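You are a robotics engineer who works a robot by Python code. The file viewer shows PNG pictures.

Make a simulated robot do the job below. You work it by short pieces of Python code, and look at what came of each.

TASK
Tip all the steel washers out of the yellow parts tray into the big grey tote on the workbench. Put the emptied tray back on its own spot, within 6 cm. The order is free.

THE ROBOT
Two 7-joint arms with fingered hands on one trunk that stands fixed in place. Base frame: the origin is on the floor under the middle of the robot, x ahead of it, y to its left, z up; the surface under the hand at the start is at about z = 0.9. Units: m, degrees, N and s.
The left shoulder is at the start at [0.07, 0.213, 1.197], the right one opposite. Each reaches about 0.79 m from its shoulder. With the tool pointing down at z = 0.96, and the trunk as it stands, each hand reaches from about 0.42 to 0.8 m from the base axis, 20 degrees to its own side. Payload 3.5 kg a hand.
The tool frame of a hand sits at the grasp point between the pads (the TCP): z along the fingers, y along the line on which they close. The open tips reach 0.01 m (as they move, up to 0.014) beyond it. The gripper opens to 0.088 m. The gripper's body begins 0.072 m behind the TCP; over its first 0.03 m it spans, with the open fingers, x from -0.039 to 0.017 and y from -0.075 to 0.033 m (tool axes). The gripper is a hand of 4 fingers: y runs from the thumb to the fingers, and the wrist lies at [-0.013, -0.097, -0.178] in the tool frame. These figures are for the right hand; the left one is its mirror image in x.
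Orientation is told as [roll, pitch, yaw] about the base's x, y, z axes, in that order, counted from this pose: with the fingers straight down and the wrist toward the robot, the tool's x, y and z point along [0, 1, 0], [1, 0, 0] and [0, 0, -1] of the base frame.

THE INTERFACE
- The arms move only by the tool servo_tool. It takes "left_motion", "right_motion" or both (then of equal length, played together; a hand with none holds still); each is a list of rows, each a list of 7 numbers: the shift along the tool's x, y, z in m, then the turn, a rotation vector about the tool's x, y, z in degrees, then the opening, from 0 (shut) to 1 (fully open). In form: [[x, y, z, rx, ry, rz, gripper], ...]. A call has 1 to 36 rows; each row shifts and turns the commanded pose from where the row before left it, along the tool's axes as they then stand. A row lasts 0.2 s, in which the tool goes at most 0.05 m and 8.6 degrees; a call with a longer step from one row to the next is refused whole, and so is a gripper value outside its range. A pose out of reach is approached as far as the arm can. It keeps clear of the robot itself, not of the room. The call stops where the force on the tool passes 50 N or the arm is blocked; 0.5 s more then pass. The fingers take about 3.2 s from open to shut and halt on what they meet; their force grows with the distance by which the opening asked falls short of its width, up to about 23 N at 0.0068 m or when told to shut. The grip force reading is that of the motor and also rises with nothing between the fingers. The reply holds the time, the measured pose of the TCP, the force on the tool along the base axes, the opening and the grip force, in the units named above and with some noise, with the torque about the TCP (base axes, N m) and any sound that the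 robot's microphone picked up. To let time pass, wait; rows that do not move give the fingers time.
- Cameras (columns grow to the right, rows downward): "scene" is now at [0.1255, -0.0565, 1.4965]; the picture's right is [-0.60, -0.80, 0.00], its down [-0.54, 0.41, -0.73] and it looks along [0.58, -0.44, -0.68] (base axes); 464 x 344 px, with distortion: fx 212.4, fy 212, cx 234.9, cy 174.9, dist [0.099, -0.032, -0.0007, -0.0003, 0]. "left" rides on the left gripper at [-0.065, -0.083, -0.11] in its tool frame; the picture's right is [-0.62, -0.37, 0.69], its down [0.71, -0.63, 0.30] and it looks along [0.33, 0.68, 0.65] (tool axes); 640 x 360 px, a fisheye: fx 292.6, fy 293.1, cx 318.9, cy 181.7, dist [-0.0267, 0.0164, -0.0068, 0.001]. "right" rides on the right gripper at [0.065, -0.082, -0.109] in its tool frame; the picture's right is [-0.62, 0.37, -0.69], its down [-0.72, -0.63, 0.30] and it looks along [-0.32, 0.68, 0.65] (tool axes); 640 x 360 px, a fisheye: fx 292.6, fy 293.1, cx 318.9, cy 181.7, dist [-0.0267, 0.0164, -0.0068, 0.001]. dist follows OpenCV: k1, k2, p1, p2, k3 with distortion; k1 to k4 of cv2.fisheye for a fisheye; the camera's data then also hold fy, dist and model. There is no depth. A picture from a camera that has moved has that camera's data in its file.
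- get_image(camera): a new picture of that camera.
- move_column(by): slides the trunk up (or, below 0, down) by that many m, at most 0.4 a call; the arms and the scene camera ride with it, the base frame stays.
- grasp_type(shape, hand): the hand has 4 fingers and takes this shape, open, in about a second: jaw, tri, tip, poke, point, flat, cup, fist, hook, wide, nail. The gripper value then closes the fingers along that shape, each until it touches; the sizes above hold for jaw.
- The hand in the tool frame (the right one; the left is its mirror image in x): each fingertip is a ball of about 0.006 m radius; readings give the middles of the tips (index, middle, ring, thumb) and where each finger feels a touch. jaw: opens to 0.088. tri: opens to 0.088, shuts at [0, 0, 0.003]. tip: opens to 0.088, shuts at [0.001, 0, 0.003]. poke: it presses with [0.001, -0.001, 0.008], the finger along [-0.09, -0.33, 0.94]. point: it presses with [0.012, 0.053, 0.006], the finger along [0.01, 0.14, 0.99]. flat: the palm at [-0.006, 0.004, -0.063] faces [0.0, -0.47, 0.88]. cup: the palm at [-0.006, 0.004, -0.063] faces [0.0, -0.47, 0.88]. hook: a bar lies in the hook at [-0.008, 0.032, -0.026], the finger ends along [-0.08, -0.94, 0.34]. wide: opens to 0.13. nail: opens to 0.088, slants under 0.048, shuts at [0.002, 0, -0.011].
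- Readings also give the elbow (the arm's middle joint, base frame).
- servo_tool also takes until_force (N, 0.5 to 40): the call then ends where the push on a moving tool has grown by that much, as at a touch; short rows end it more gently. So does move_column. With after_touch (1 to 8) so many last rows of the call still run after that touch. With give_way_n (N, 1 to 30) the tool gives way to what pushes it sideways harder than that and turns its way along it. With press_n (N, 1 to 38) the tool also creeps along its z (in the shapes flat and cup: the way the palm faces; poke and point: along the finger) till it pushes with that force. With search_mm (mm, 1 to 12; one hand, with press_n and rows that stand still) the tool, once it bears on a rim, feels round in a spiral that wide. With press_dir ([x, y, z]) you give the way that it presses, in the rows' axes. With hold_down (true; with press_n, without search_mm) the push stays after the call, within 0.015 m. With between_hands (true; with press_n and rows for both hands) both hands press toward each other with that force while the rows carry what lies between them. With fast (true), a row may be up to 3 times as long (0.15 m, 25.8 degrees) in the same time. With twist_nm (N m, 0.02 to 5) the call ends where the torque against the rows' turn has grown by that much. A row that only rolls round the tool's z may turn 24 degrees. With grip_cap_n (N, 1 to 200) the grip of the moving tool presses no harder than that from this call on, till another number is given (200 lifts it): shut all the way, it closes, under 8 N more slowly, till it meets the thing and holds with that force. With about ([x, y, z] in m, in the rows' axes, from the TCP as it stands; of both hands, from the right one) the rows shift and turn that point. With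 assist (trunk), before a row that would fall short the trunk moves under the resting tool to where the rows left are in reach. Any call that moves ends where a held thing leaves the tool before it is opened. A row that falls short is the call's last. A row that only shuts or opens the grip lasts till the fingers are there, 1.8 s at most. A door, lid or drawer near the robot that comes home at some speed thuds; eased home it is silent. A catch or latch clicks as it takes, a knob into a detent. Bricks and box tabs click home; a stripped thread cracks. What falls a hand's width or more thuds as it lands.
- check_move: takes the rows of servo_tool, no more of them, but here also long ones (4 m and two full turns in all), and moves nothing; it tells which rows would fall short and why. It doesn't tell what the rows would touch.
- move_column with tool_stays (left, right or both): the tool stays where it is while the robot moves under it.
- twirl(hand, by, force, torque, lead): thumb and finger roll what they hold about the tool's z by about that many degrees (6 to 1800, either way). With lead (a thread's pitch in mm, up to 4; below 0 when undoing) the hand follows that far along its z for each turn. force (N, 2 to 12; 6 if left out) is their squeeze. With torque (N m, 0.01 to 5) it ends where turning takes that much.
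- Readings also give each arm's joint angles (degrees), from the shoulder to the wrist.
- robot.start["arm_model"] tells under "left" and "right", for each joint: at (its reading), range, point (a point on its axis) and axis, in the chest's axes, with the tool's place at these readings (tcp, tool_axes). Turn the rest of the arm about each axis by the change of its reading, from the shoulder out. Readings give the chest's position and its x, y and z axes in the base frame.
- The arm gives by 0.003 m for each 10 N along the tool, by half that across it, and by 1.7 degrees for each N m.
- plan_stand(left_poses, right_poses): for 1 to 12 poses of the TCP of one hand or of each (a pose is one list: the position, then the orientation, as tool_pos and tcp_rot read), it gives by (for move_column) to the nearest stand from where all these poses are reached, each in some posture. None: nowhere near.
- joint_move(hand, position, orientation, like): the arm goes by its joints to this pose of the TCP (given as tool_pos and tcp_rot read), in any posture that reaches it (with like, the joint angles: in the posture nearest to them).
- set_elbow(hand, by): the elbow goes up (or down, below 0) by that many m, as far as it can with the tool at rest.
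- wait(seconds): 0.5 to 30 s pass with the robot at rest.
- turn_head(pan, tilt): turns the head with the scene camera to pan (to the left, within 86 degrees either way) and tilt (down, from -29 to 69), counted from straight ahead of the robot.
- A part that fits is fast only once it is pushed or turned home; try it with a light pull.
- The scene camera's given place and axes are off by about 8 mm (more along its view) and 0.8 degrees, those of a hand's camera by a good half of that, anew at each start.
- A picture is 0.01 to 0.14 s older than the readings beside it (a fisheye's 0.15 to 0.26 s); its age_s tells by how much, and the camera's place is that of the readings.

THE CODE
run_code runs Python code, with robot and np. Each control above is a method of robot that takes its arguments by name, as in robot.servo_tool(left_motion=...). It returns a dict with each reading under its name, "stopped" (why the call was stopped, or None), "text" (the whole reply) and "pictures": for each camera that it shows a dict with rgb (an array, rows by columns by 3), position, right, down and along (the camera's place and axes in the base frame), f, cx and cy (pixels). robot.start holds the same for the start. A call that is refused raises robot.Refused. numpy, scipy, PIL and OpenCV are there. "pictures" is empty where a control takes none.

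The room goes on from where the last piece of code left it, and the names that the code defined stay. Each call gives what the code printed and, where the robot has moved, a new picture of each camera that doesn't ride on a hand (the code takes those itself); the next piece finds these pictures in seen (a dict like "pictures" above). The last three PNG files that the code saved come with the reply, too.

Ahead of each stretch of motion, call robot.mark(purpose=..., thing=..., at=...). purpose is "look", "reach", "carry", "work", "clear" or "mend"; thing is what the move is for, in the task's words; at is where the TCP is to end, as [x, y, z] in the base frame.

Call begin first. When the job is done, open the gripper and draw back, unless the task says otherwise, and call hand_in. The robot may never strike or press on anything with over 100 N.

Request:
begin()

```text
The code runs in /workdir/runs/start0.
time: 0.0
left_tool_pos: [0.4643, -0.0625, 1.2644]
left_tcp_rot: [0.0, 0.1, 0.0]
left_wrist_force: [0.1, 0.6, 0.6]
left_wrist_torque: [-0.01, -0.01, -0.04]
left_finger_gap: 0.0878
left_grasp_force: 0.1
left_shape: jaw
left_fingertips: [[-0.0045, 0.0496, 0.0019], [0.0089, 0.0497, 0.0029], [0.0233, 0.05, -0.0002], [-0.0004, -0.0496, 0.0012]]
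left_joint angles: [151.0, -6.4, 73.5, 74.7, 77.9, -28.0, -9.4]
left_elbow: [0.22, 0.1554, 1.445]
right_tool_pos: [0.338, -0.4151, 1.2972]
right_tcp_rot: [0.1, 0.1, 0.0]
right_wrist_force: [-0.2, -0.2, -0.2]
right_wrist_torque: [-0.01, -0.02, 0.0]
right_finger_gap: 0.0873
right_grasp_force: 0.1
right_shape: jaw
right_fingertips: [[0.0053, 0.0493, 0.0021], [-0.0087, 0.0495, 0.0031], [-0.0227, 0.0497, 0.001], [-0.0004, -0.0507, 0.0014]]
right_joint angles: [169.8, -7.8, -79.9, 102.3, -76.2, -40.4, -5.8]
right_elbow: [0.1277, -0.2014, 1.4878]
trunk travel left (down, up): [-0.76, 0.08]
chest position: [0.0023, 0.0002, 1.1973]
chest axes: [[1.0, 0.0004, -0.0021], [-0.0004, 1.0, 0.0013], [0.0021, -0.0013, 1.0]]
head pan, tilt: [-37.0, 42.9]
at 0 s; pictures: scene
```

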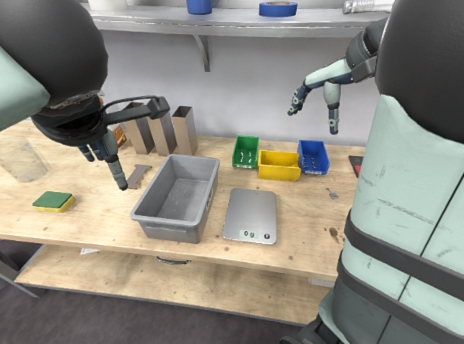

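```python
from PIL import Image
import cv2
print(robot.start.keys())
pics={}
for c in ['scene','left','right']:
    r=robot.get_image(camera=c)
    p=r['pictures'][c]; pics[c]=p
    print(c,{k:v for k,v in p.items() if k!='rgb'})
    im=Image.fromarray(p['rgb'])
    s=3 if c=='scene' else 2
    im.resize((im.width*s,im.height*s),Image.LANCZOS).save(c+'.png')
print(robot.start['arm_model'])
```

```text
dict_keys(['stopped', 'text', 'time', 'left_tool_pos', 'left_tcp_rot', 'left_wrist_force', 'left_wrist_torque', 'left_finger_gap', 'left_grasp_force', 'left_shape', 'left_fingertips', 'left_joint angles', 'left_elbow', 'right_tool_pos', 'right_tcp_rot', 'right_wrist_force', 'right_wrist_torque', 'right_finger_gap', 'right_grasp_force', 'right_shape', 'right_fingertips', 'right_joint angles', 'right_elbow', 'trunk travel left (down, up)', 'chest position', 'chest axes', 'head pan, tilt', 'pictures', 'arm_model'])
scene {'position': array([ 0.1255, -0.0565,  1.4965]), 'right': array([-6.017e-01, -7.987e-01,  2.000e-04]), 'down': array([-0.5448,  0.4103, -0.7313]), 'along': array([ 0.584 , -0.4401, -0.682 ]), 'f': 212.4, 'cx': 234.9, 'cy': 174.9, 'fy': 212.0, 'dist': array([ 0.099 , -0.032 , -0.0007, -0.0003,  0.    ]), 'model': 'radial', 'age_s': 0.116}
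left {'position': array([ 0.3819, -0.1263,  1.3729]), 'right': array([-0.3683, -0.6198, -0.6931]), 'down': array([-0.6296,  0.7147, -0.3045]), 'along': array([ 0.684 ,  0.3242, -0.6534]), 'f': 292.6, 'cx': 318.9, 'cy': 181.7, 'fy': 293.1, 'dist': array([-0.0267,  0.0164, -0.0068,  0.001 ]), 'model': 'fisheye', 'age_s': 0.185}
right {'position': array([ 0.2581, -0.3501,  1.4067]), 'right': array([ 0.3686, -0.6204,  0.6923]), 'down': array([-0.6307, -0.714 , -0.3041]), 'along': array([ 0.683 , -0.3245, -0.6544]), 'f': 292.6, 'cx': 318.9, 'cy': 181.7, 'fy': 293.1, 'dist': array([-0.0267,  0.0164, -0.0068,  0.001 ]), 'model': 'fisheye', 'age_s': 0.23}
{'left': {'at': [151.01, -6.37, 73.54, 74.72, 77.86, -27.97, -9.35], 'range': [[-66.0, 170.0], [-23.0, 147.0], [-147.0, 147.0], [2.0, 144.0], [-84.0, 84.0], [-115.0, 115.0], [-172.0, 172.0]], 'point': [[0.0675, 0.147, 0.0001], [0.0675, 0.2145, 0.0], [0.11, 0.2048, 0.0771], [0.2148, 0.1545, 0.2503], [0.2968, -0.0515, 0.2782], [0.3621, -0.0461, 0.2476], [0.3953, -0.0462, 0.2037]], 'axis': [[0.0, -1.0, 0.0013], [-0.8757, 0.0006, 0.4828], [-0.4798, 0.1098, -0.8705], [0.855, 0.281, -0.4359], [0.411, 0.1454, 0.9], [0.1295, -0.9865, 0.1002], [-0.6042, 0.0017, 0.7968]], 'slides': [False, False, False, False, False, False, False], 'tcp': [0.4595, -0.059, 0.0701], 'tool_axes': [[0.0, 1.0, -0.002], [1.0, 0.0, 0.003], [0.003, -0.002, -1.0]]}, 'right': {'at': [169.76, -7.77, -79.88, 102.33, -76.21, -40.41, -5.78], 'range': [[-66.0, 170.0], [-23.0, 147.0], [-147.0, 147.0], [2.0, 144.0], [-84.0, 84.0], [-115.0, 115.0], [-172.0, 172.0]], 'point': [[0.0675, -0.1438, 0.0005], [0.0675, -0.2113, 0.0006], [0.083, -0.1992, 0.0869], [0.1246, -0.1992, 0.2913], [0.165, -0.419, 0.2953], [0.2354, -0.4237, 0.2796], [0.2687, -0.4238, 0.2358]], 'axis': [[0.0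, -1.0, 0.0013], [0.9844, -0.0002, -0.1758], [0.1742, 0.1364, 0.9752], [0.9649, 0.1738, -0.1966], [-0.2121, 0.0749, -0.9744], [-0.0798, -0.9951, -0.0591], [0.6042, -0.0011, -0.7968]], 'slides': [False, False, False, False, False, False, False], 'tcp': [0.3328, -0.4114, 0.102], 'tool_axes': [[-0.0004, 1.0, -0.0017], [1.0, 0.0004, 0.003], [0.003, -0.0017, -1.0]]}}
at 0 s; pictures: scene.png, left.png, right.png
```

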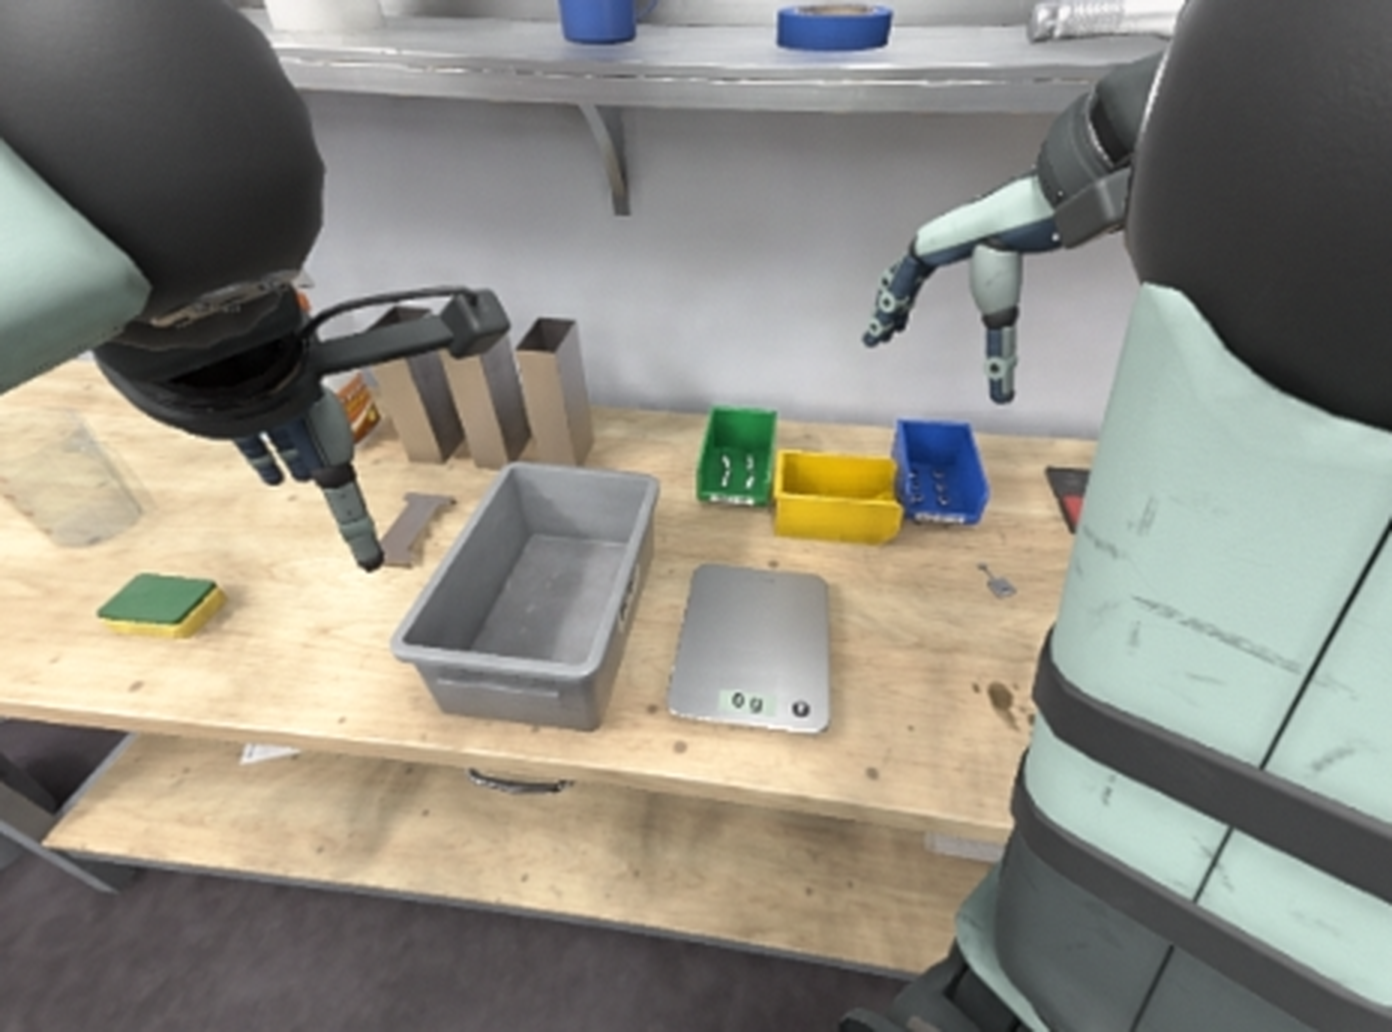

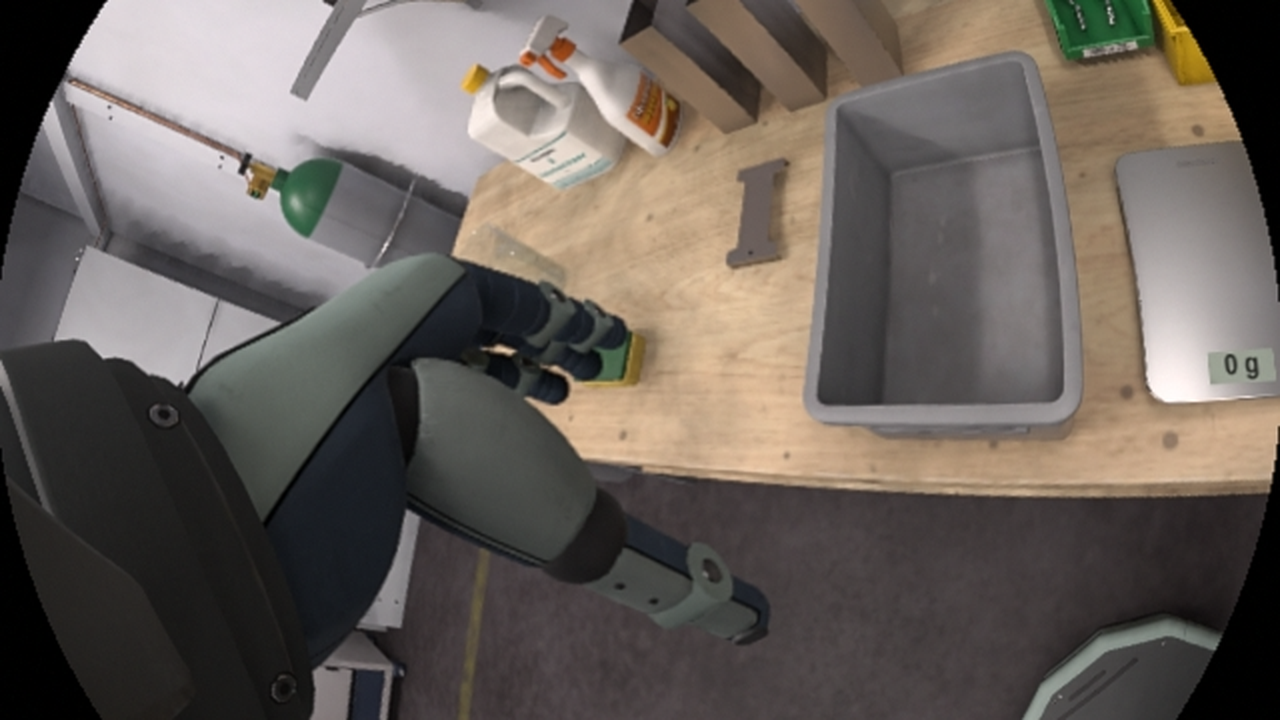

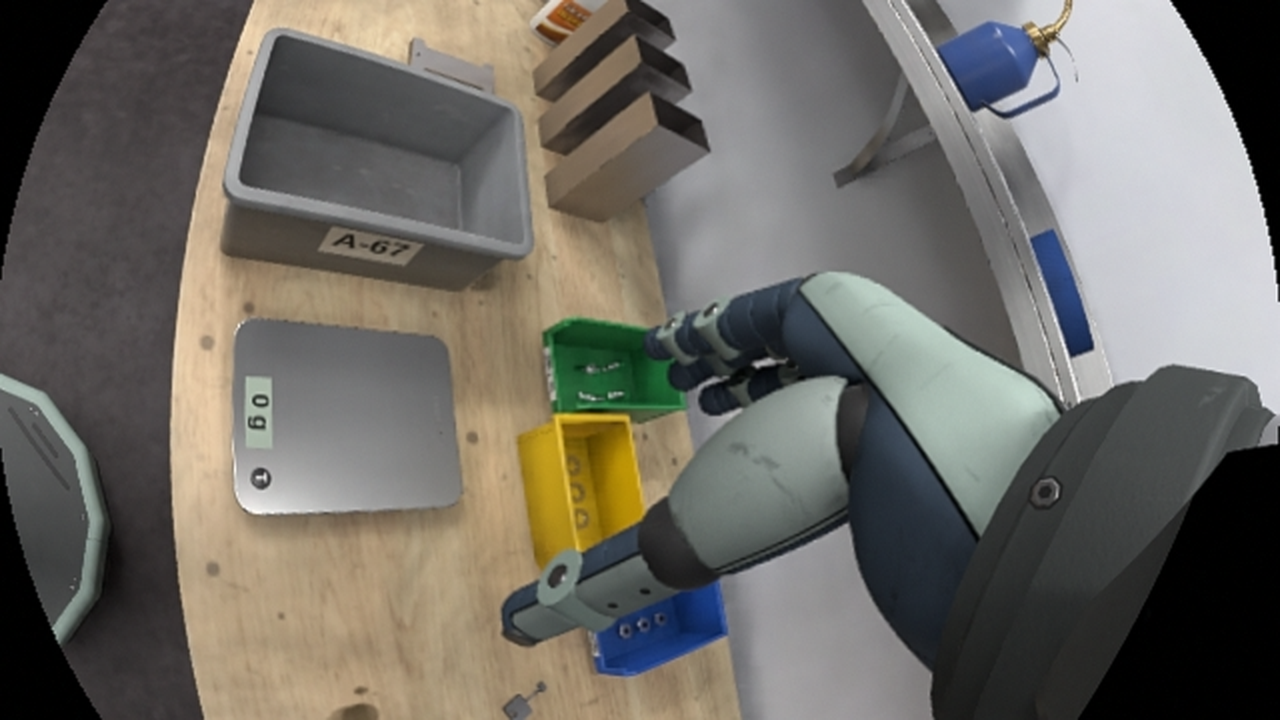

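```python
def ray(p,u,v):
    K=np.array([[p['f'],0,p['cx']],[0,p['fy'],p['cy']],[0,0,1]])
    pt=np.array([[[u,v]]],float)
    if p['model']=='fisheye':
        x=(u-p['cx'])/p['f']; y=(v-p['cy'])/p['fy']; td=np.hypot(x,y); t=td; k=p['dist']
        for _ in range(20):
            t=td/(1+k[0]*t**2+k[1]*t**4+k[2]*t**6+k[3]*t**8)
        d=np.array([np.sin(t)*x/td,np.sin(t)*y/td,np.cos(t)])
    else:
        n=cv2.undistortPoints(pt,K,np.array(p['dist']))[0,0]; d=np.array([n[0],n[1],1])
    w=d[0]*np.array(p['right'])+d[1]*np.array(p['down'])+d[2]*np.array(p['along'])
    return np.array(p['position']),w/np.linalg.norm(w)
def proj(p,X):
    X=np.atleast_2d(X)-p['position']
    c=np.stack([X@p['right'],X@p['down'],X@p['along']],1)
    k=p['dist']
    if p['model']=='fisheye':
        r=np.hypot(c[:,0],c[:,1]); t=np.arctan2(r,c[:,2]); td=t*(1+k[0]*t**2+k[1]*t**4+k[2]*t**6+k[3]*t**8)
        x=c[:,0]/r*td;y=c[:,1]/r*td
    else:
        a=c[:,0]/c[:,2];b=c[:,1]/c[:,2];r2=a*a+b*b;g=1+k[0]*r2+k[1]*r2**2+k[4]*r2**3
        x=a*g+2*k[2]*a*b+k[3]*(r2+2*a*a);y=b*g+k[2]*(r2+2*b*b)+2*k[3]*a*b
    return np.stack([x*p['f']+p['cx'],y*p['fy']+p['cy']],1)
def onz(p,u,v,z):
    o,d=ray(p,u,v); return o+d*(z-o[2])/d[2]
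def tri(*obs):
    A=np.zeros((3,3));b=np.zeros(3);rs=[]
    for p,u,v in obs:
        o,d=ray(p,u,v);M=np.eye(3)-np.outer(d,d);A+=M;b+=M@o;rs.append((o,M))
    X=np.linalg.solve(A,b)
    return X,[round(float(np.linalg.norm(M@(X-o))),4) for o,M in rs]
def crop(p,box,s,name,grid=10):
    from PIL import ImageDraw
    rgb=p['rgb'] if isinstance(p,dict) else p
    im=Image.fromarray(rgb).crop(box); im=im.resize((im.width*s,im.height*s),Image.BICUBIC)
    d=ImageDraw.Draw(im)
    if grid:
      for u in range((box[0]//grid+1)*grid,box[2],grid):
        x=(u-box[0]+.5)*s; d.line([x,0,x,8],fill='red'); d.text((x+2,8),str(u),fill='red')
      for v in range((box[1]//grid+1)*grid,box[3],grid):
        y=(v-box[1]+.5)*s; d.line([0,y,8,y],fill='red'); d.text((10,y-5),str(v),fill='red')
    im.save(name); return im
def avg(c,n=8):
    ps=[robot.get_image(camera=c)['pictures'][c] for _ in range(n)]
    p=dict(ps[-1]); p['rgb']=np.mean([q['rgb'].astype(float) for q in ps],0).round().astype(np.uint8); return p
S=avg('scene');Rr=avg('right');L=avg('left')
crop(S,(225,125,340,190),12,'a.png')
crop(Rr,(240,145,380,345),6,'b.png')
crop(S,(120,140,240,255),10,'c.png')
```

```text
at 0 s; pictures: a.png, b.png, c.png
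```

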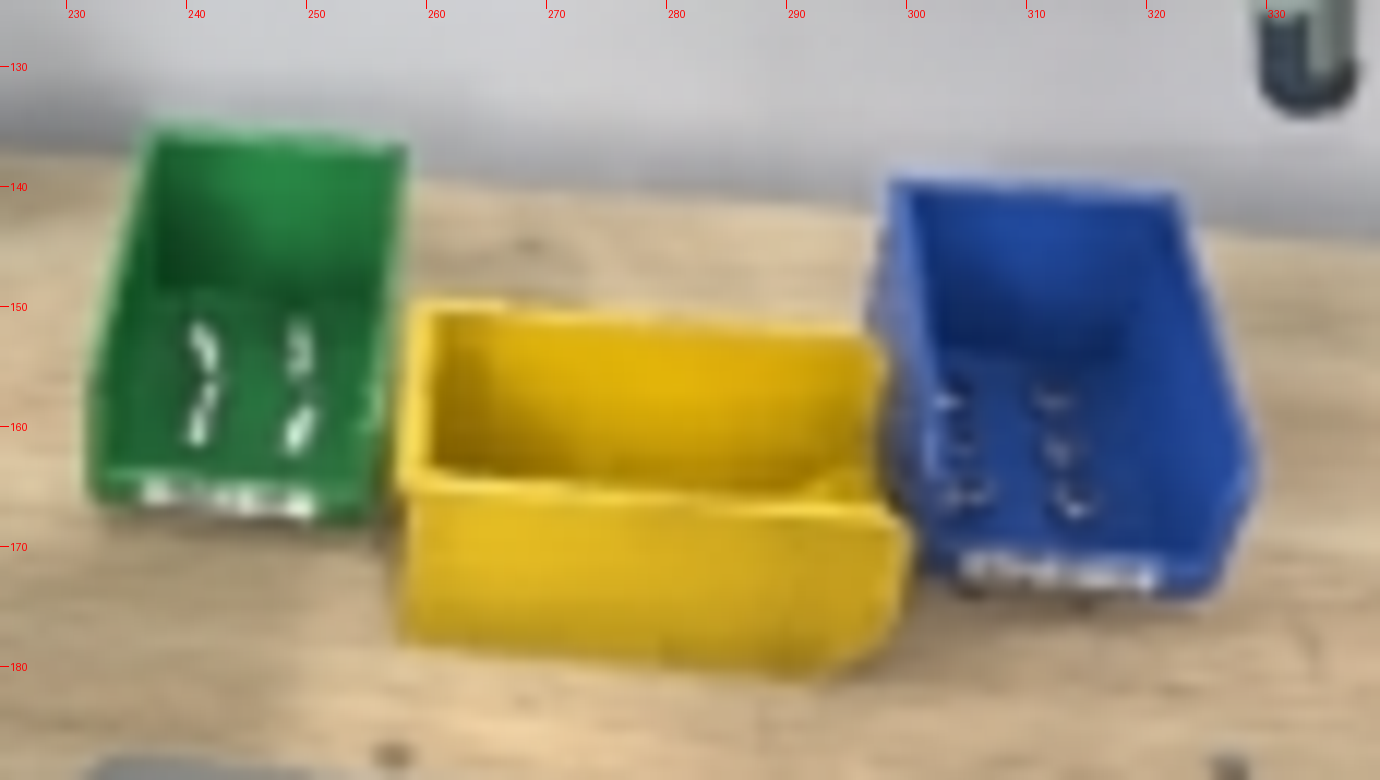

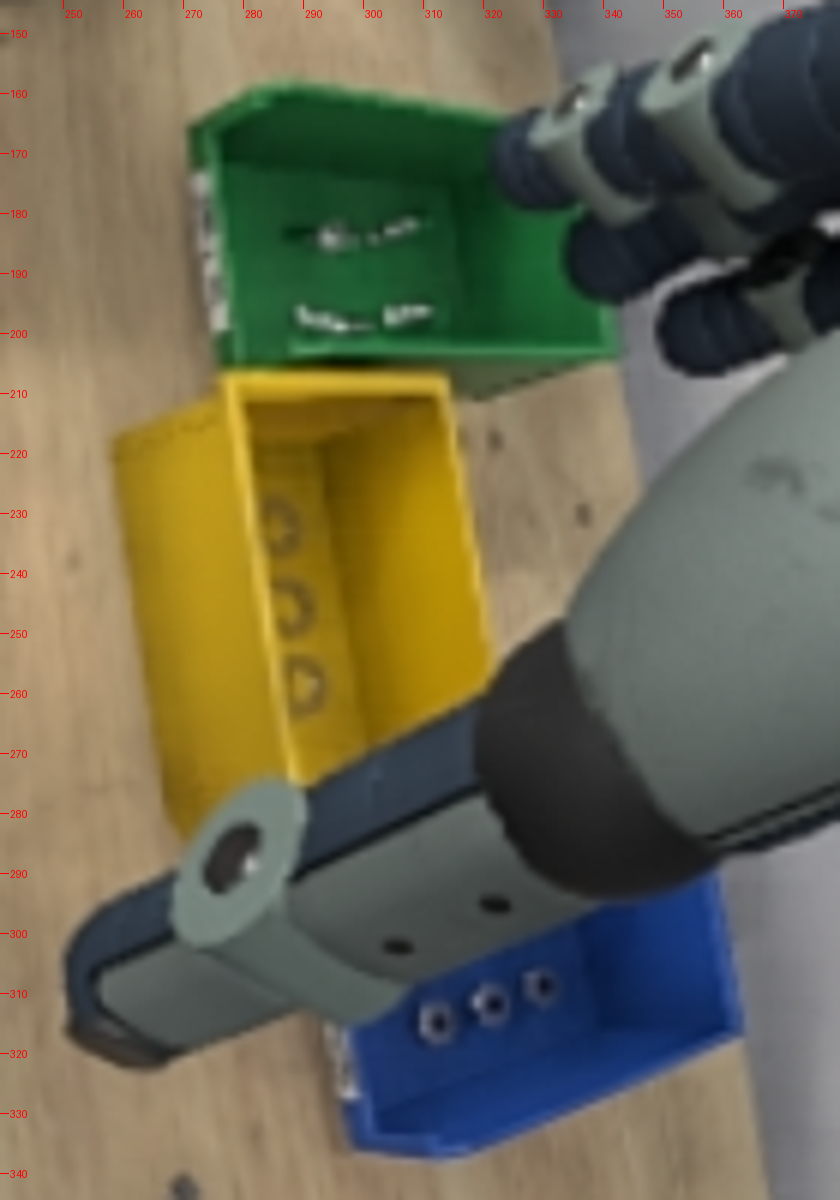

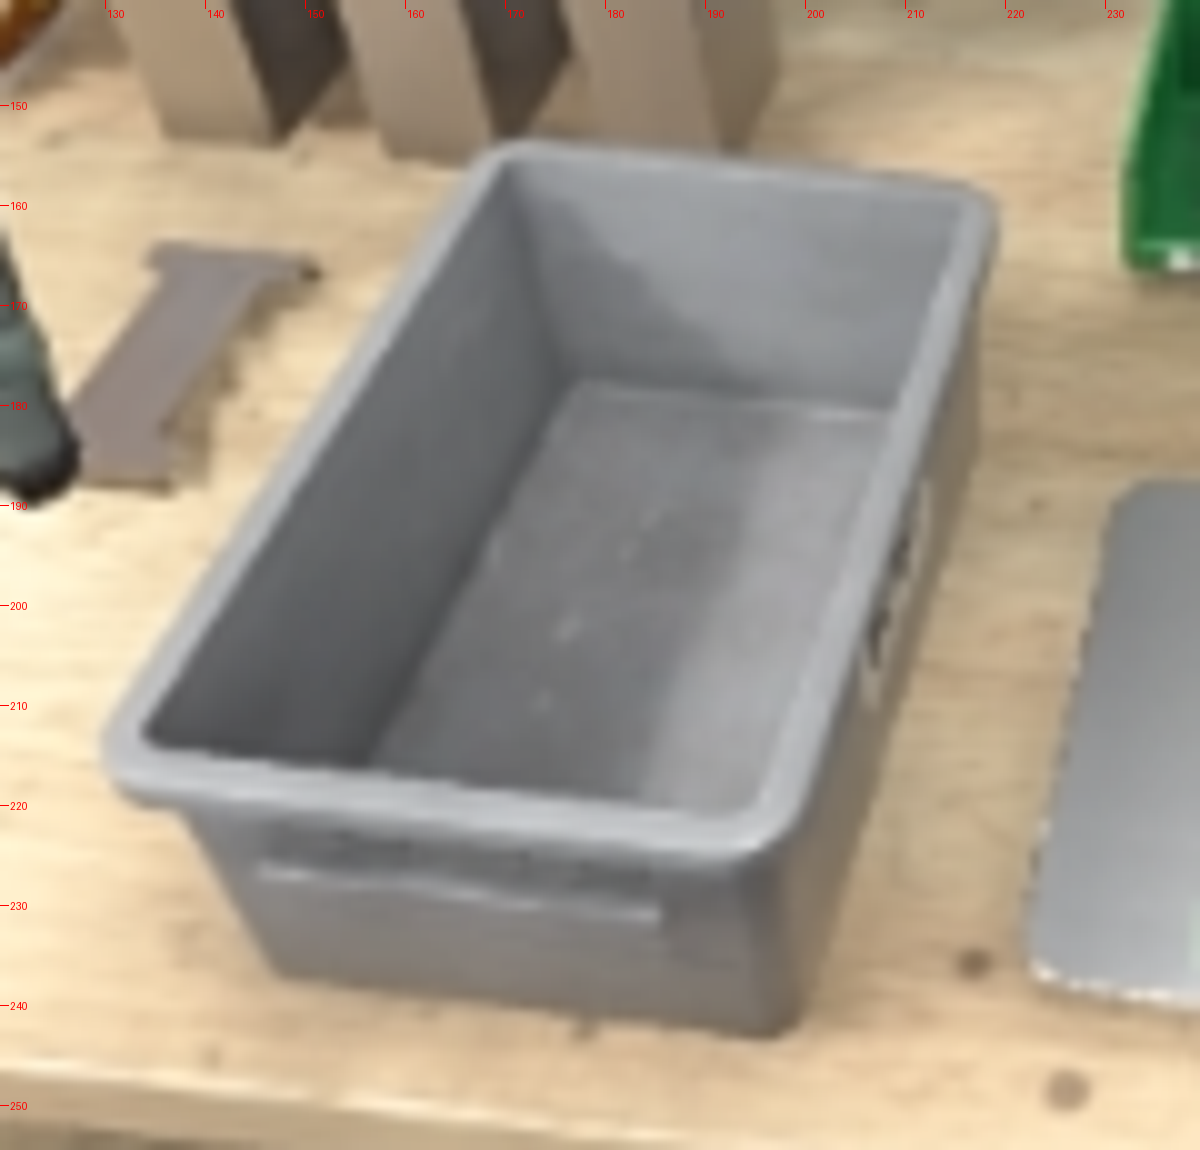

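```python
crop(Rr,(90,0,290,300),4,'a.png')
crop(L,(390,0,640,250),5,'b.png')
crop(S,(210,175,350,270),10,'c.png')
```

```text
at 0 s; pictures: a.png, b.png, c.png
```

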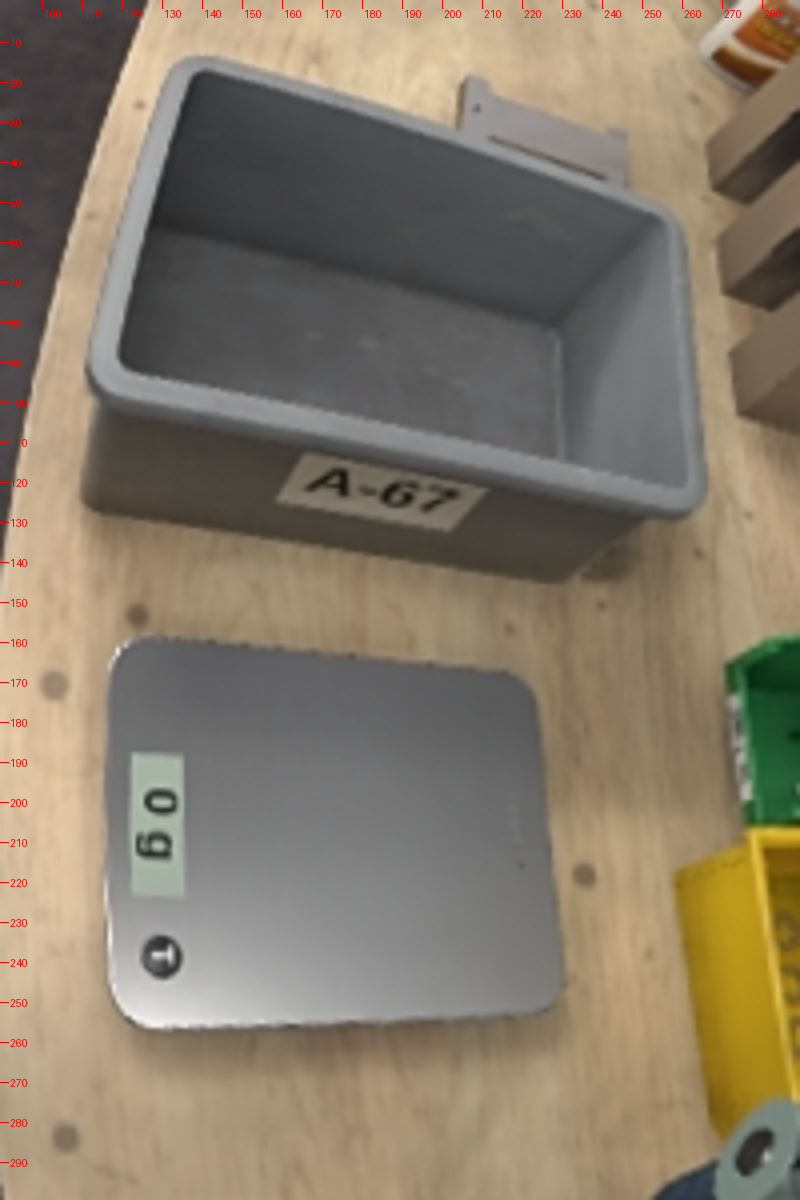

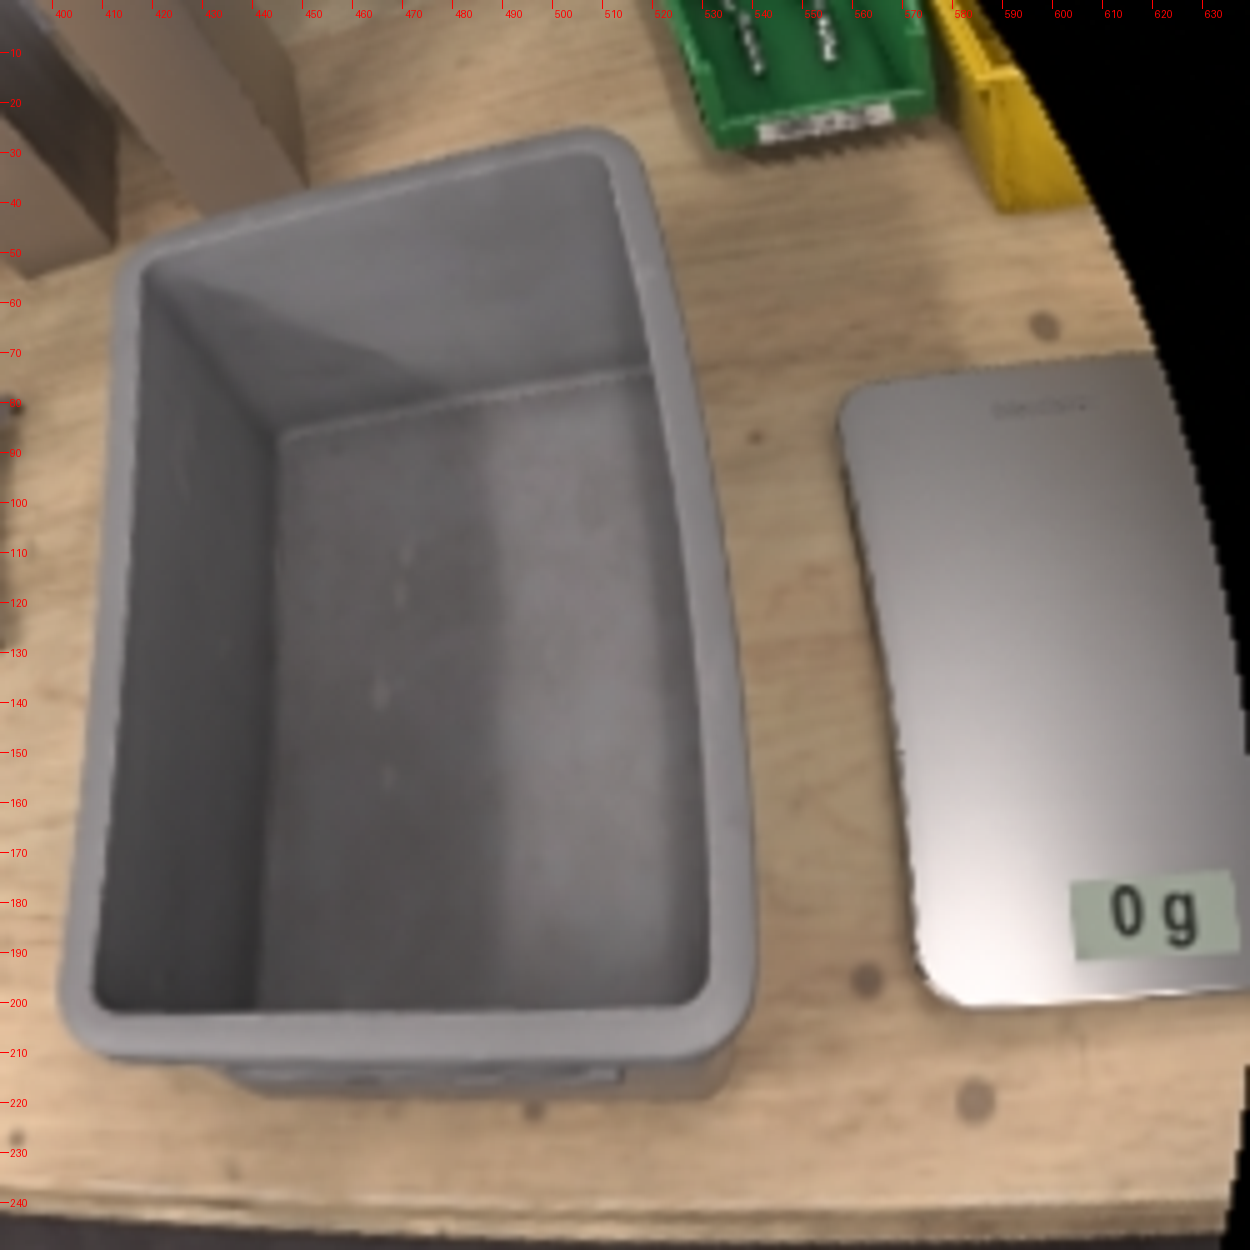

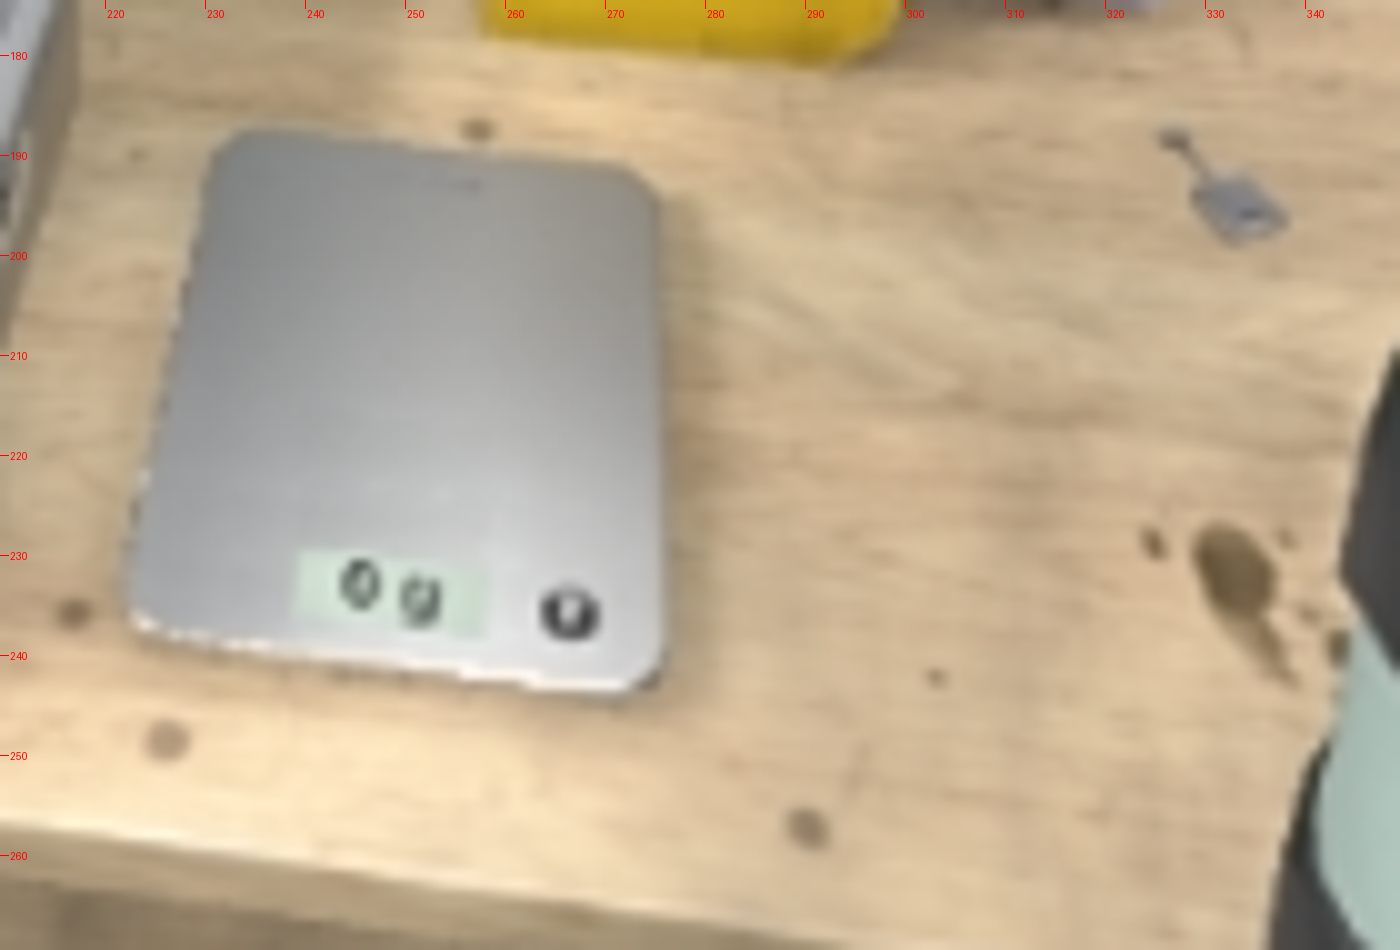

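```python
np.set_printoptions(precision=4,suppress=True)
obs={
'k1':[(S,216.8,235.7),(Rr,124,153.3),(L,562.9,195.7)],
'k2':[(S,226.2,248.5),(Rr,103,170.8),(L,584.6,219.7)],
'k3':[(S,257.2,187.4),(Rr,235.7,218.3),(L,598.3,64.7)],
'k4':[(S,290.2,257.4),(Rr,106,284)],
'k5':[(S,223.2,189.9),(Rr,216.8,156.3),(L,540.6,87)],
'toteNL':[(S,133.3,213.5),(Rr,138,16),(L,408,202)],
'toteNR':[(S,195.5,220.7),(Rr,118,91.5),(L,531.5,200.5)],
'toteFR':[(S,216.5,160),(Rr,261,122),(L,510,29)],
'toteFL':[(S,169.5,155.5),(Rr,256.5,53),(L,418,53)],
'yBLnear_top':[(S,257.7,165),(Rr,276.3,206.3),(L,583,14)],
'yBLfar_top':[(S,259,149.4),(Rr,314,207)],
'yBLnear_bot':[(S,257.8,178),(Rr,258,217.6),(L,589.5,41.7)],
'blueFR_top':[(S,322.7,140.5),(Rr,363.3,316.5)],
'greenFR_top':[(S,258.4,136.3),(Rr,342.7,203.7)],
}
P={}
for k,o in obs.items():
    P[k],e=tri(*o); print(k,P[k],e)
for z in (0.9,):
    print([onz(S,*uv,z) for uv in [(257.8,178),(293,181.3)]])
zt=P['yBLnear_top'][2]
print([onz(S,*uv,zt) for uv in [(257.7,165),(259,149.4),(297,152.3),(298,167.5)]])
print([onz(S,*uv,.9) for uv in [(120,246),(210,256.5),(290,268),(235,138),(290,141),(335,144)]])
```

```text
k1 [ 0.461  -0.236   0.8797] [0.0032, 0.0043, 0.0025]
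k2 [ 0.4062 -0.2344  0.8811] [0.0031, 0.0043, 0.0024]
k3 [ 0.5431 -0.4859  0.8819] [0.005, 0.0028, 0.0037]
k4 [ 0.2707 -0.3717  0.8737] [0.0015, 0.0015]
k5 [ 0.6165 -0.3697  0.8797] [0.0048, 0.0033, 0.0034]
toteNL [ 0.5993 -0.052   1.0015] [0.0041, 0.0043, 0.0005]
toteNR [ 0.468  -0.177   1.0049] [0.0032, 0.0044, 0.0013]
toteFR [ 0.662  -0.3766  1.0026] [0.0071, 0.0034, 0.0048]
toteFL [ 0.7974 -0.2516  0.9985] [0.0079, 0.0056, 0.0042]
yBLnear_top [ 0.5878 -0.5195  0.9558] [0.0072, 0.0017, 0.0063]
yBLfar_top [ 0.6789 -0.6059  0.9345] [0.0027, 0.0027]
yBLnear_bot [ 0.5821 -0.5243  0.884 ] [0.0065, 0.0029, 0.0048]
blueFR_top [ 0.5587 -0.9019  0.9207] [0.0009, 0.0009]
greenFR_top [ 0.7623 -0.6766  0.9327] [0.0028, 0.0028]
[array([ 0.5658, -0.5044,  0.9   ]), array([ 0.468 , -0.6029,  0.9   ])]
[array([ 0.5803, -0.5113,  0.9558]), array([ 0.6544, -0.584 ,  0.9558]), array([ 0.5432, -0.6957,  0.9558]), array([ 0.4759, -0.6244,  0.9558])]
[array([0.5938, 0.0158, 0.9   ]), array([ 0.4032, -0.1759,  0.9   ]), array([ 0.2434, -0.3358,  0.9   ]), array([ 0.8543, -0.6063,  0.9   ]), array([ 0.6688, -0.8052,  0.9   ]), array([ 0.522, -0.952,  0.9  ])]
at 0 s; pictures: none, as the robot has not moved
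```

```python
from scipy.optimize import least_squares
from scipy.spatial.transform import Rotation as Rot
crop(S,(280,70,350,145),14,'a.png')
crop(S,(70,120,140,200),14,'b.png')
crop(Rr,(240,130,400,335),6,'c.png')
R0=np.array([[0,1,0],[1,0,0],[0,0,-1.]]).T
def Rof(rpy): return Rot.from_euler('xyz',rpy,degrees=True).as_matrix()@R0
def rpyof(R): return Rot.from_matrix(R@R0.T).as_euler('xyz',degrees=True)
st=robot.start
for h,p in (('left',L),('right',Rr)):
    T=np.array(st[h+'_tool_pos']);R=Rof(st[h+'_tcp_rot'])
    tips=T+np.array(st[h+'_fingertips'])@R.T
    print(h,proj(S,tips),proj(p,tips))
```

```text
left [[108.7097 149.8597]
 [100.53   152.9544]
 [ 90.232  154.4048]
 [123.7906 181.6659]] [[304.7645 170.2949]
 [293.22   185.9869]
 [276.6528 199.9227]
 [375.9815 316.6142]]
right [[295.2611 107.0572]
 [299.6932 105.5774]
 [304.3559 102.7028]
 [340.8607 125.2818]] [[330.7813 173.7586]
 [343.041  189.9977]
 [358.1039 203.9823]
 [260.2428 325.181 ]]
at 0 s; pictures: a.png, b.png, c.png
```

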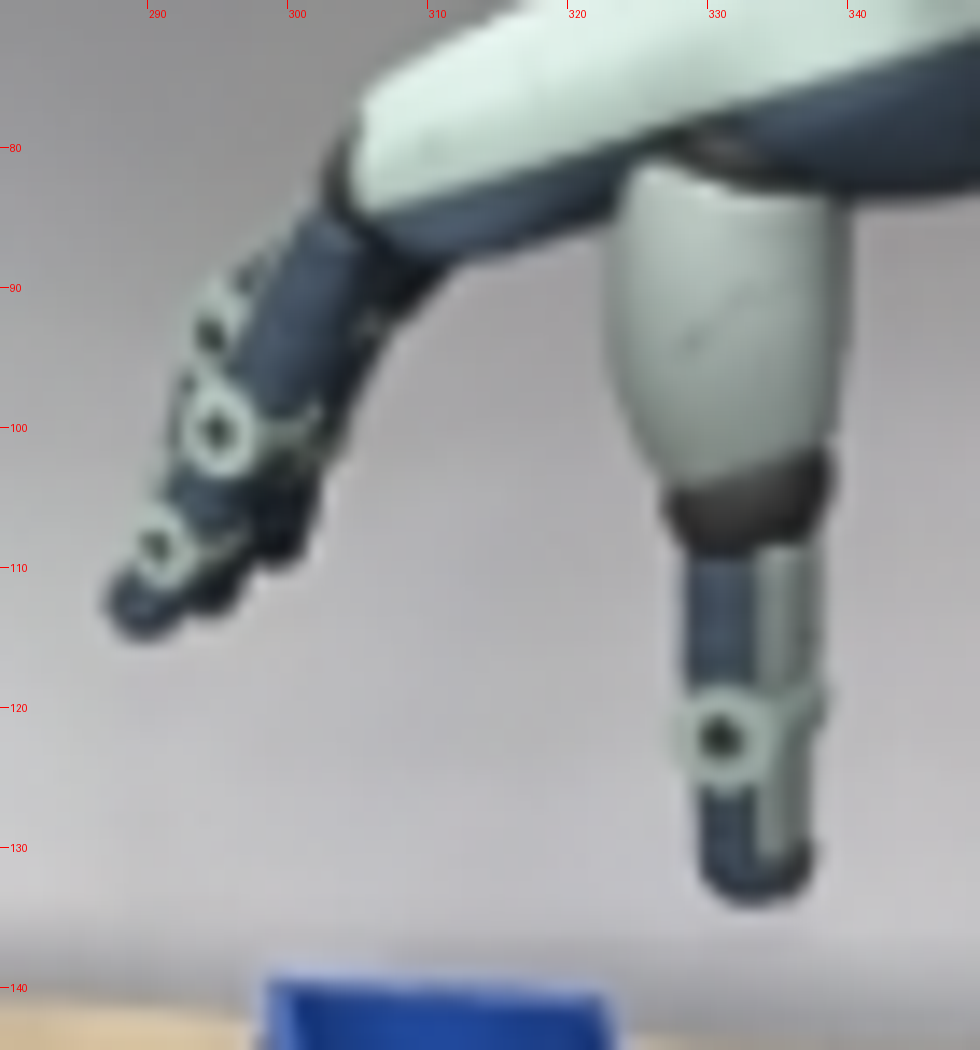

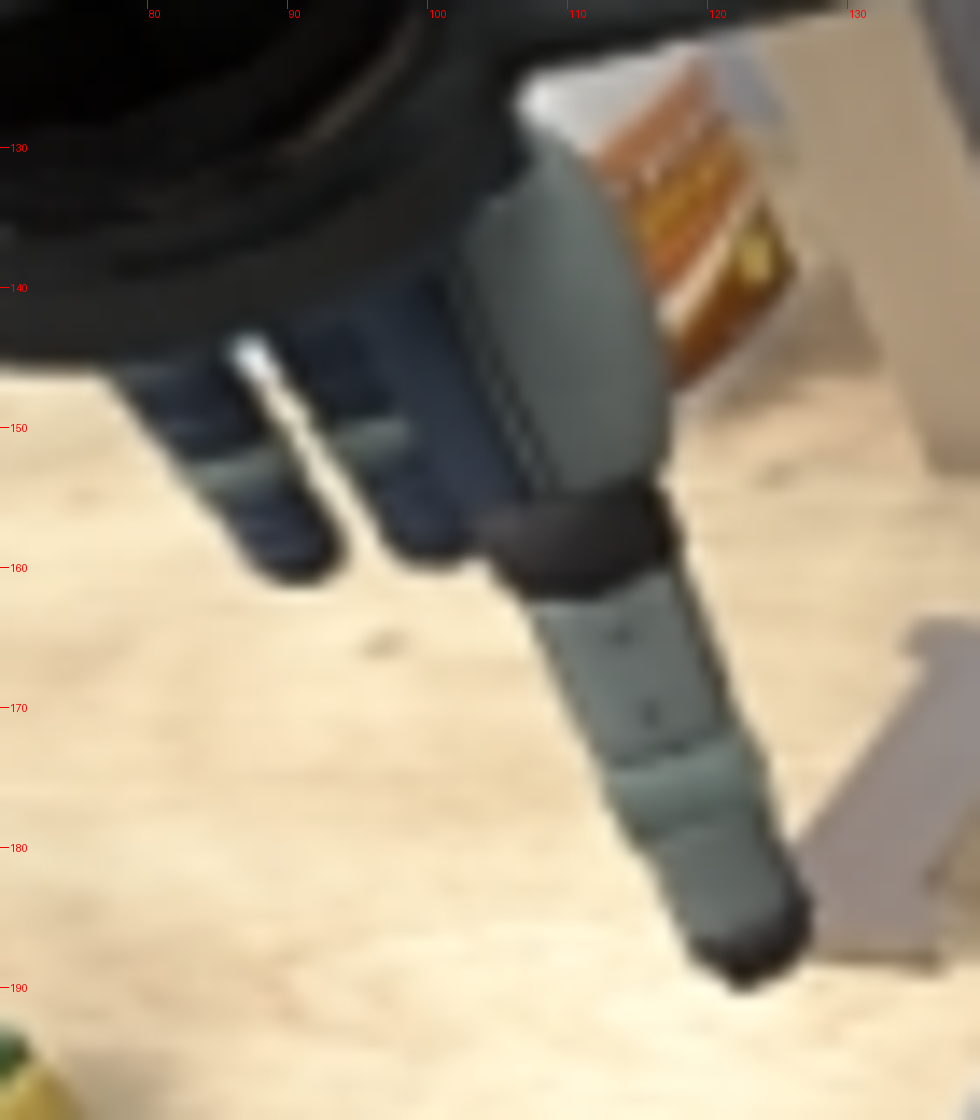

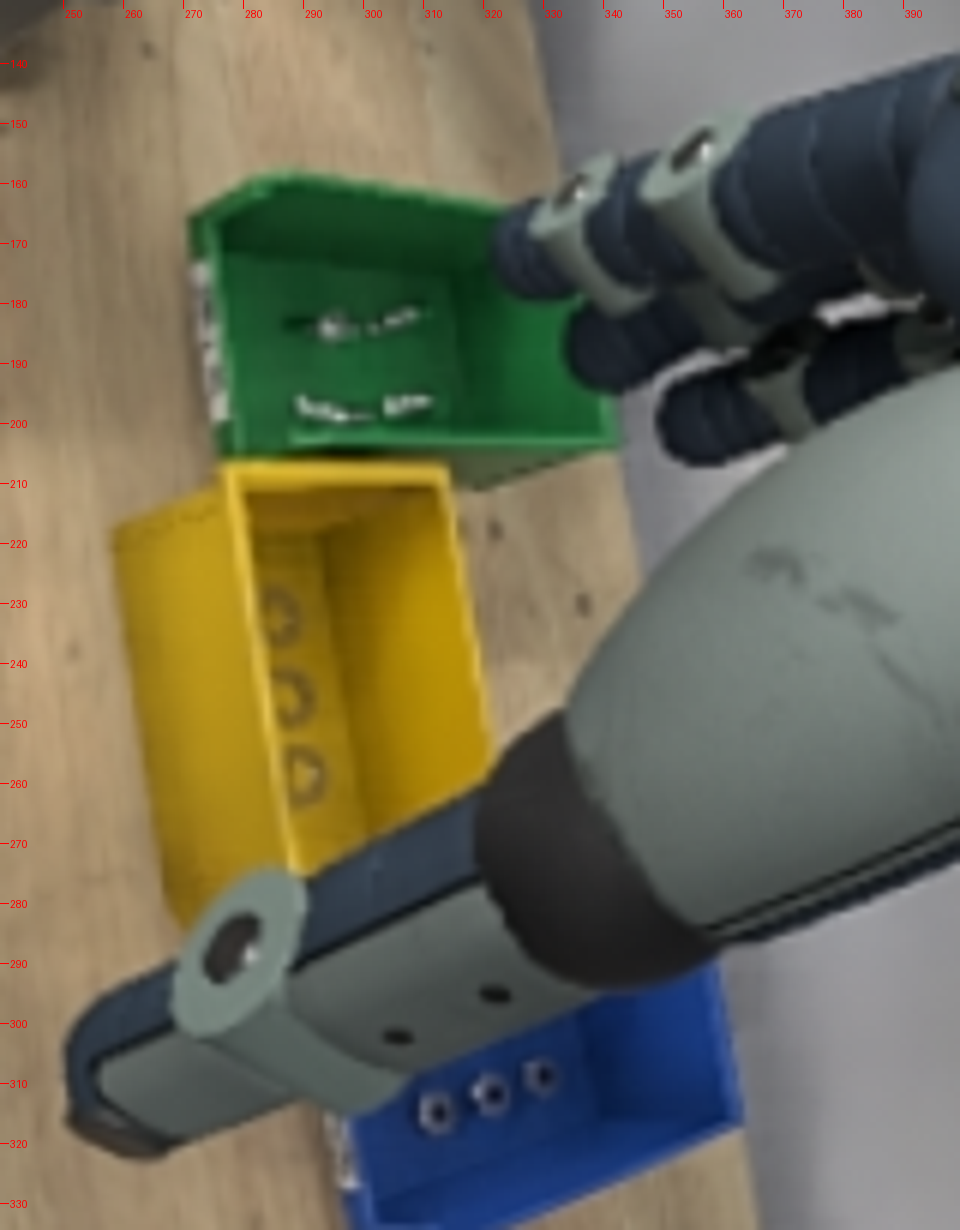

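```python
def corr(p,x):
    q=dict(p);B=np.stack([p['right'],p['down'],p['along']],1)
    q['position']=p['position']+B@x[:3]
    B2=B@Rot.from_rotvec(x[3:6]).as_matrix()
    q['right'],q['down'],q['along']=B2.T
    return q
S['n']='scene';Rr['n']='right';L['n']='left'
def tipsW(st,h):
    return np.array(st[h+'_tool_pos'])+np.array(st[h+'_fingertips'])@Rof(st[h+'_tcp_rot']).T
tr=tipsW(st,'right');tl=tipsW(st,'left')
known=[(S,tr[0],290,112.3,1.),(S,tr[1],294.3,110.7,1.),(S,tr[2],298.8,107.5,1.),(S,tr[3],333.5,130.3,1.5),
(S,tl[1],100.3,156.5,1.5),(S,tl[2],90.5,157.7,1.5),(S,tl[3],122.7,185.3,1.5),
(Rr,tr[0],330,171,3),(Rr,tr[1],342,186.5,3),(Rr,tr[2],357.5,199,3),(Rr,tr[3],264,310,6)]
idx={'scene':0,'right':6,'left':12}
def BA(obs,known,planes):
    keys=list(obs)
    x0=np.concatenate([np.zeros(18)]+[tri(*obs[k])[0] for k in keys])
    def f(x):
        r=[]
        r+=list(x[0:3]/np.array([.006,.006,.01]))+list(x[3:6]/np.radians(.6))
        for o in (6,12): r+=list(x[o:o+3]/.004)+list(x[o+3:o+6]/np.radians(.35))
        X={k:x[18+3*i:21+3*i] for i,k in enumerate(keys)}
        for k in keys:
            for p,u,v in obs[k]:
                i=idx[p['n']]; r+=list((proj(corr(p,x[i:i+6]),X[k])[0]-[u,v])/(0.3 if k[0]=='k' else 0.9))
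        for p,W,u,v,s in known:
            i=idx[p['n']]; r+=list((proj(corr(p,x[i:i+6]),W)[0]-[u,v])/s)
        for pl in planes:
            z=np.array([X[k][2] for k in pl]); r+=list((z-z.mean())/.0007)
        return np.array(r)
    s=least_squares(f,x0,x_scale=.01)
    return s.x[:18],{k:s.x[18+3*i:21+3*i] for i,k in enumerate(keys)},s
obs['k6']=[(S,303,242.2),(Rr,141,307.8)]
planes=[['k1','k2','k3','k4','k5','k6','yBLnear_bot'],['toteNL','toteNR','toteFR','toteFL'],['yBLnear_top','yBLfar_top']]
cx_,P,s=BA(obs,known,planes)
print(s.cost,cx_.reshape(3,6))
eu=np.array([-1,-1,0])/2**.5; ew=np.array([1,-1,0])/2**.5; ez=np.array([0,0,1.])
B=np.stack([eu,ew,ez],1)
for k in P: print(k,P[k],B.T@P[k])
def C(p,n=None): 
    i=idx[n or p['n']]; return corr(p,cx_[i:i+6])
zb=P['k1'][2];zt=P['yBLnear_top'][2]
for uv in [(257.8,178),(293,181.3),(120,246),(210,256.5),(290,268),(235,138),(290,141),(335,144)]: print(uv,B.T@onz(C(S),*uv,zb))
for uv in [(257.7,165),(259,149.4),(297,152.3),(298,167.5),(236.5,135),(258.4,136.3),(298.5,139.3),(322.7,140.5)]: print(uv,B.T@onz(C(S),*uv,zt))
for uv in [(276.3,206.3),(314,207),(322,256),(286,274),(288,204),(342.7,203.7),(283,159)]: print(uv,B.T@onz(C(Rr),*uv,zt))
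```

```text
11.73566292822918 [[ 0.0049 -0.0041 -0.0103  0.0047  0.0031  0.0033]
 [-0.      0.0022 -0.0079 -0.0035  0.0014 -0.0074]
 [ 0.0035 -0.0007 -0.0019 -0.0013  0.0019  0.0006]]
k1 [ 0.4545 -0.2391  0.8881] [-0.1523  0.4904  0.8881]
k2 [ 0.4006 -0.2376  0.8882] [-0.1153  0.4513  0.8882]
k3 [ 0.5369 -0.4885  0.8881] [-0.0342  0.7251  0.8881]
k4 [ 0.2631 -0.3736  0.8882] [0.0781 0.4502 0.8882]
k5 [ 0.6085 -0.3717  0.8883] [-0.1675  0.6931  0.8883]
toteNL [ 0.5889 -0.0574  1.0121] [-0.3758  0.457   1.0121]
toteNR [ 0.4618 -0.1796  1.0121] [-0.1995  0.4535  1.0121]
toteFR [ 0.6527 -0.3777  1.0121] [-0.1945  0.7286  1.0121]
toteFL [ 0.7803 -0.2538  1.0121] [-0.3722  0.7312  1.0121]
yBLnear_top [ 0.5824 -0.5217  0.9626] [-0.0429  0.7807  0.9626]
yBLfar_top [ 0.6536 -0.5953  0.9626] [-0.0413  0.8831  0.9626]
yBLnear_bot [ 0.5771 -0.5283  0.8882] [-0.0345  0.7817  0.8882]
blueFR_top [ 0.5286 -0.8631  0.9636] [0.2365 0.9841 0.9636]
greenFR_top [ 0.731  -0.6612  0.9635] [-0.0494  0.9844  0.9635]
k6 [ 0.2726 -0.4445  0.8881] [0.1215 0.5071 0.8881]
(257.8, 178) [-0.0352  0.7817  0.8881]
(293, 181.3) [0.1093 0.7815 0.8881]
(120, 246) [-0.4398  0.4204  0.8881]
(210, 256.5) [-0.1588  0.4198  0.8881]
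(290, 268) [0.076  0.4188 0.8881]
(235, 138) [-0.1716  1.0722  0.8881]
(290, 141) [0.1122 1.0804 0.8881]
(335, 144) [0.3287 1.0791 0.8881]
(257.7, 165) [-0.0408  0.7776  0.9626]
(259, 149.4) [-0.0413  0.8833  0.9626]
(297, 152.3) [0.1182 0.8828 0.9626]
(298, 167.5) [0.1147 0.783  0.9626]
(236.5, 135) [-0.1526  0.9843  0.9626]
(258.4, 136.3) [-0.0497  0.9866  0.9626]
(298.5, 139.3) [0.1319 0.9838 0.9626]
(322.7, 140.5) [0.2366 0.9863 0.9626]
(276.3, 206.3) [-0.0424  0.778   0.9626]
(314, 207) [-0.0413  0.8831  0.9626]
(322, 256) [0.0687 0.8813 0.9626]
(286, 274) [0.0921 0.7755 0.9626]
(288, 204) [-0.0475  0.8093  0.9626]
(342.7, 203.7) [-0.0496  0.9854  0.9626]
(283, 159) [-0.1469  0.8138  0.9626]
at 0 s; pictures: none, as the robot has not moved
```

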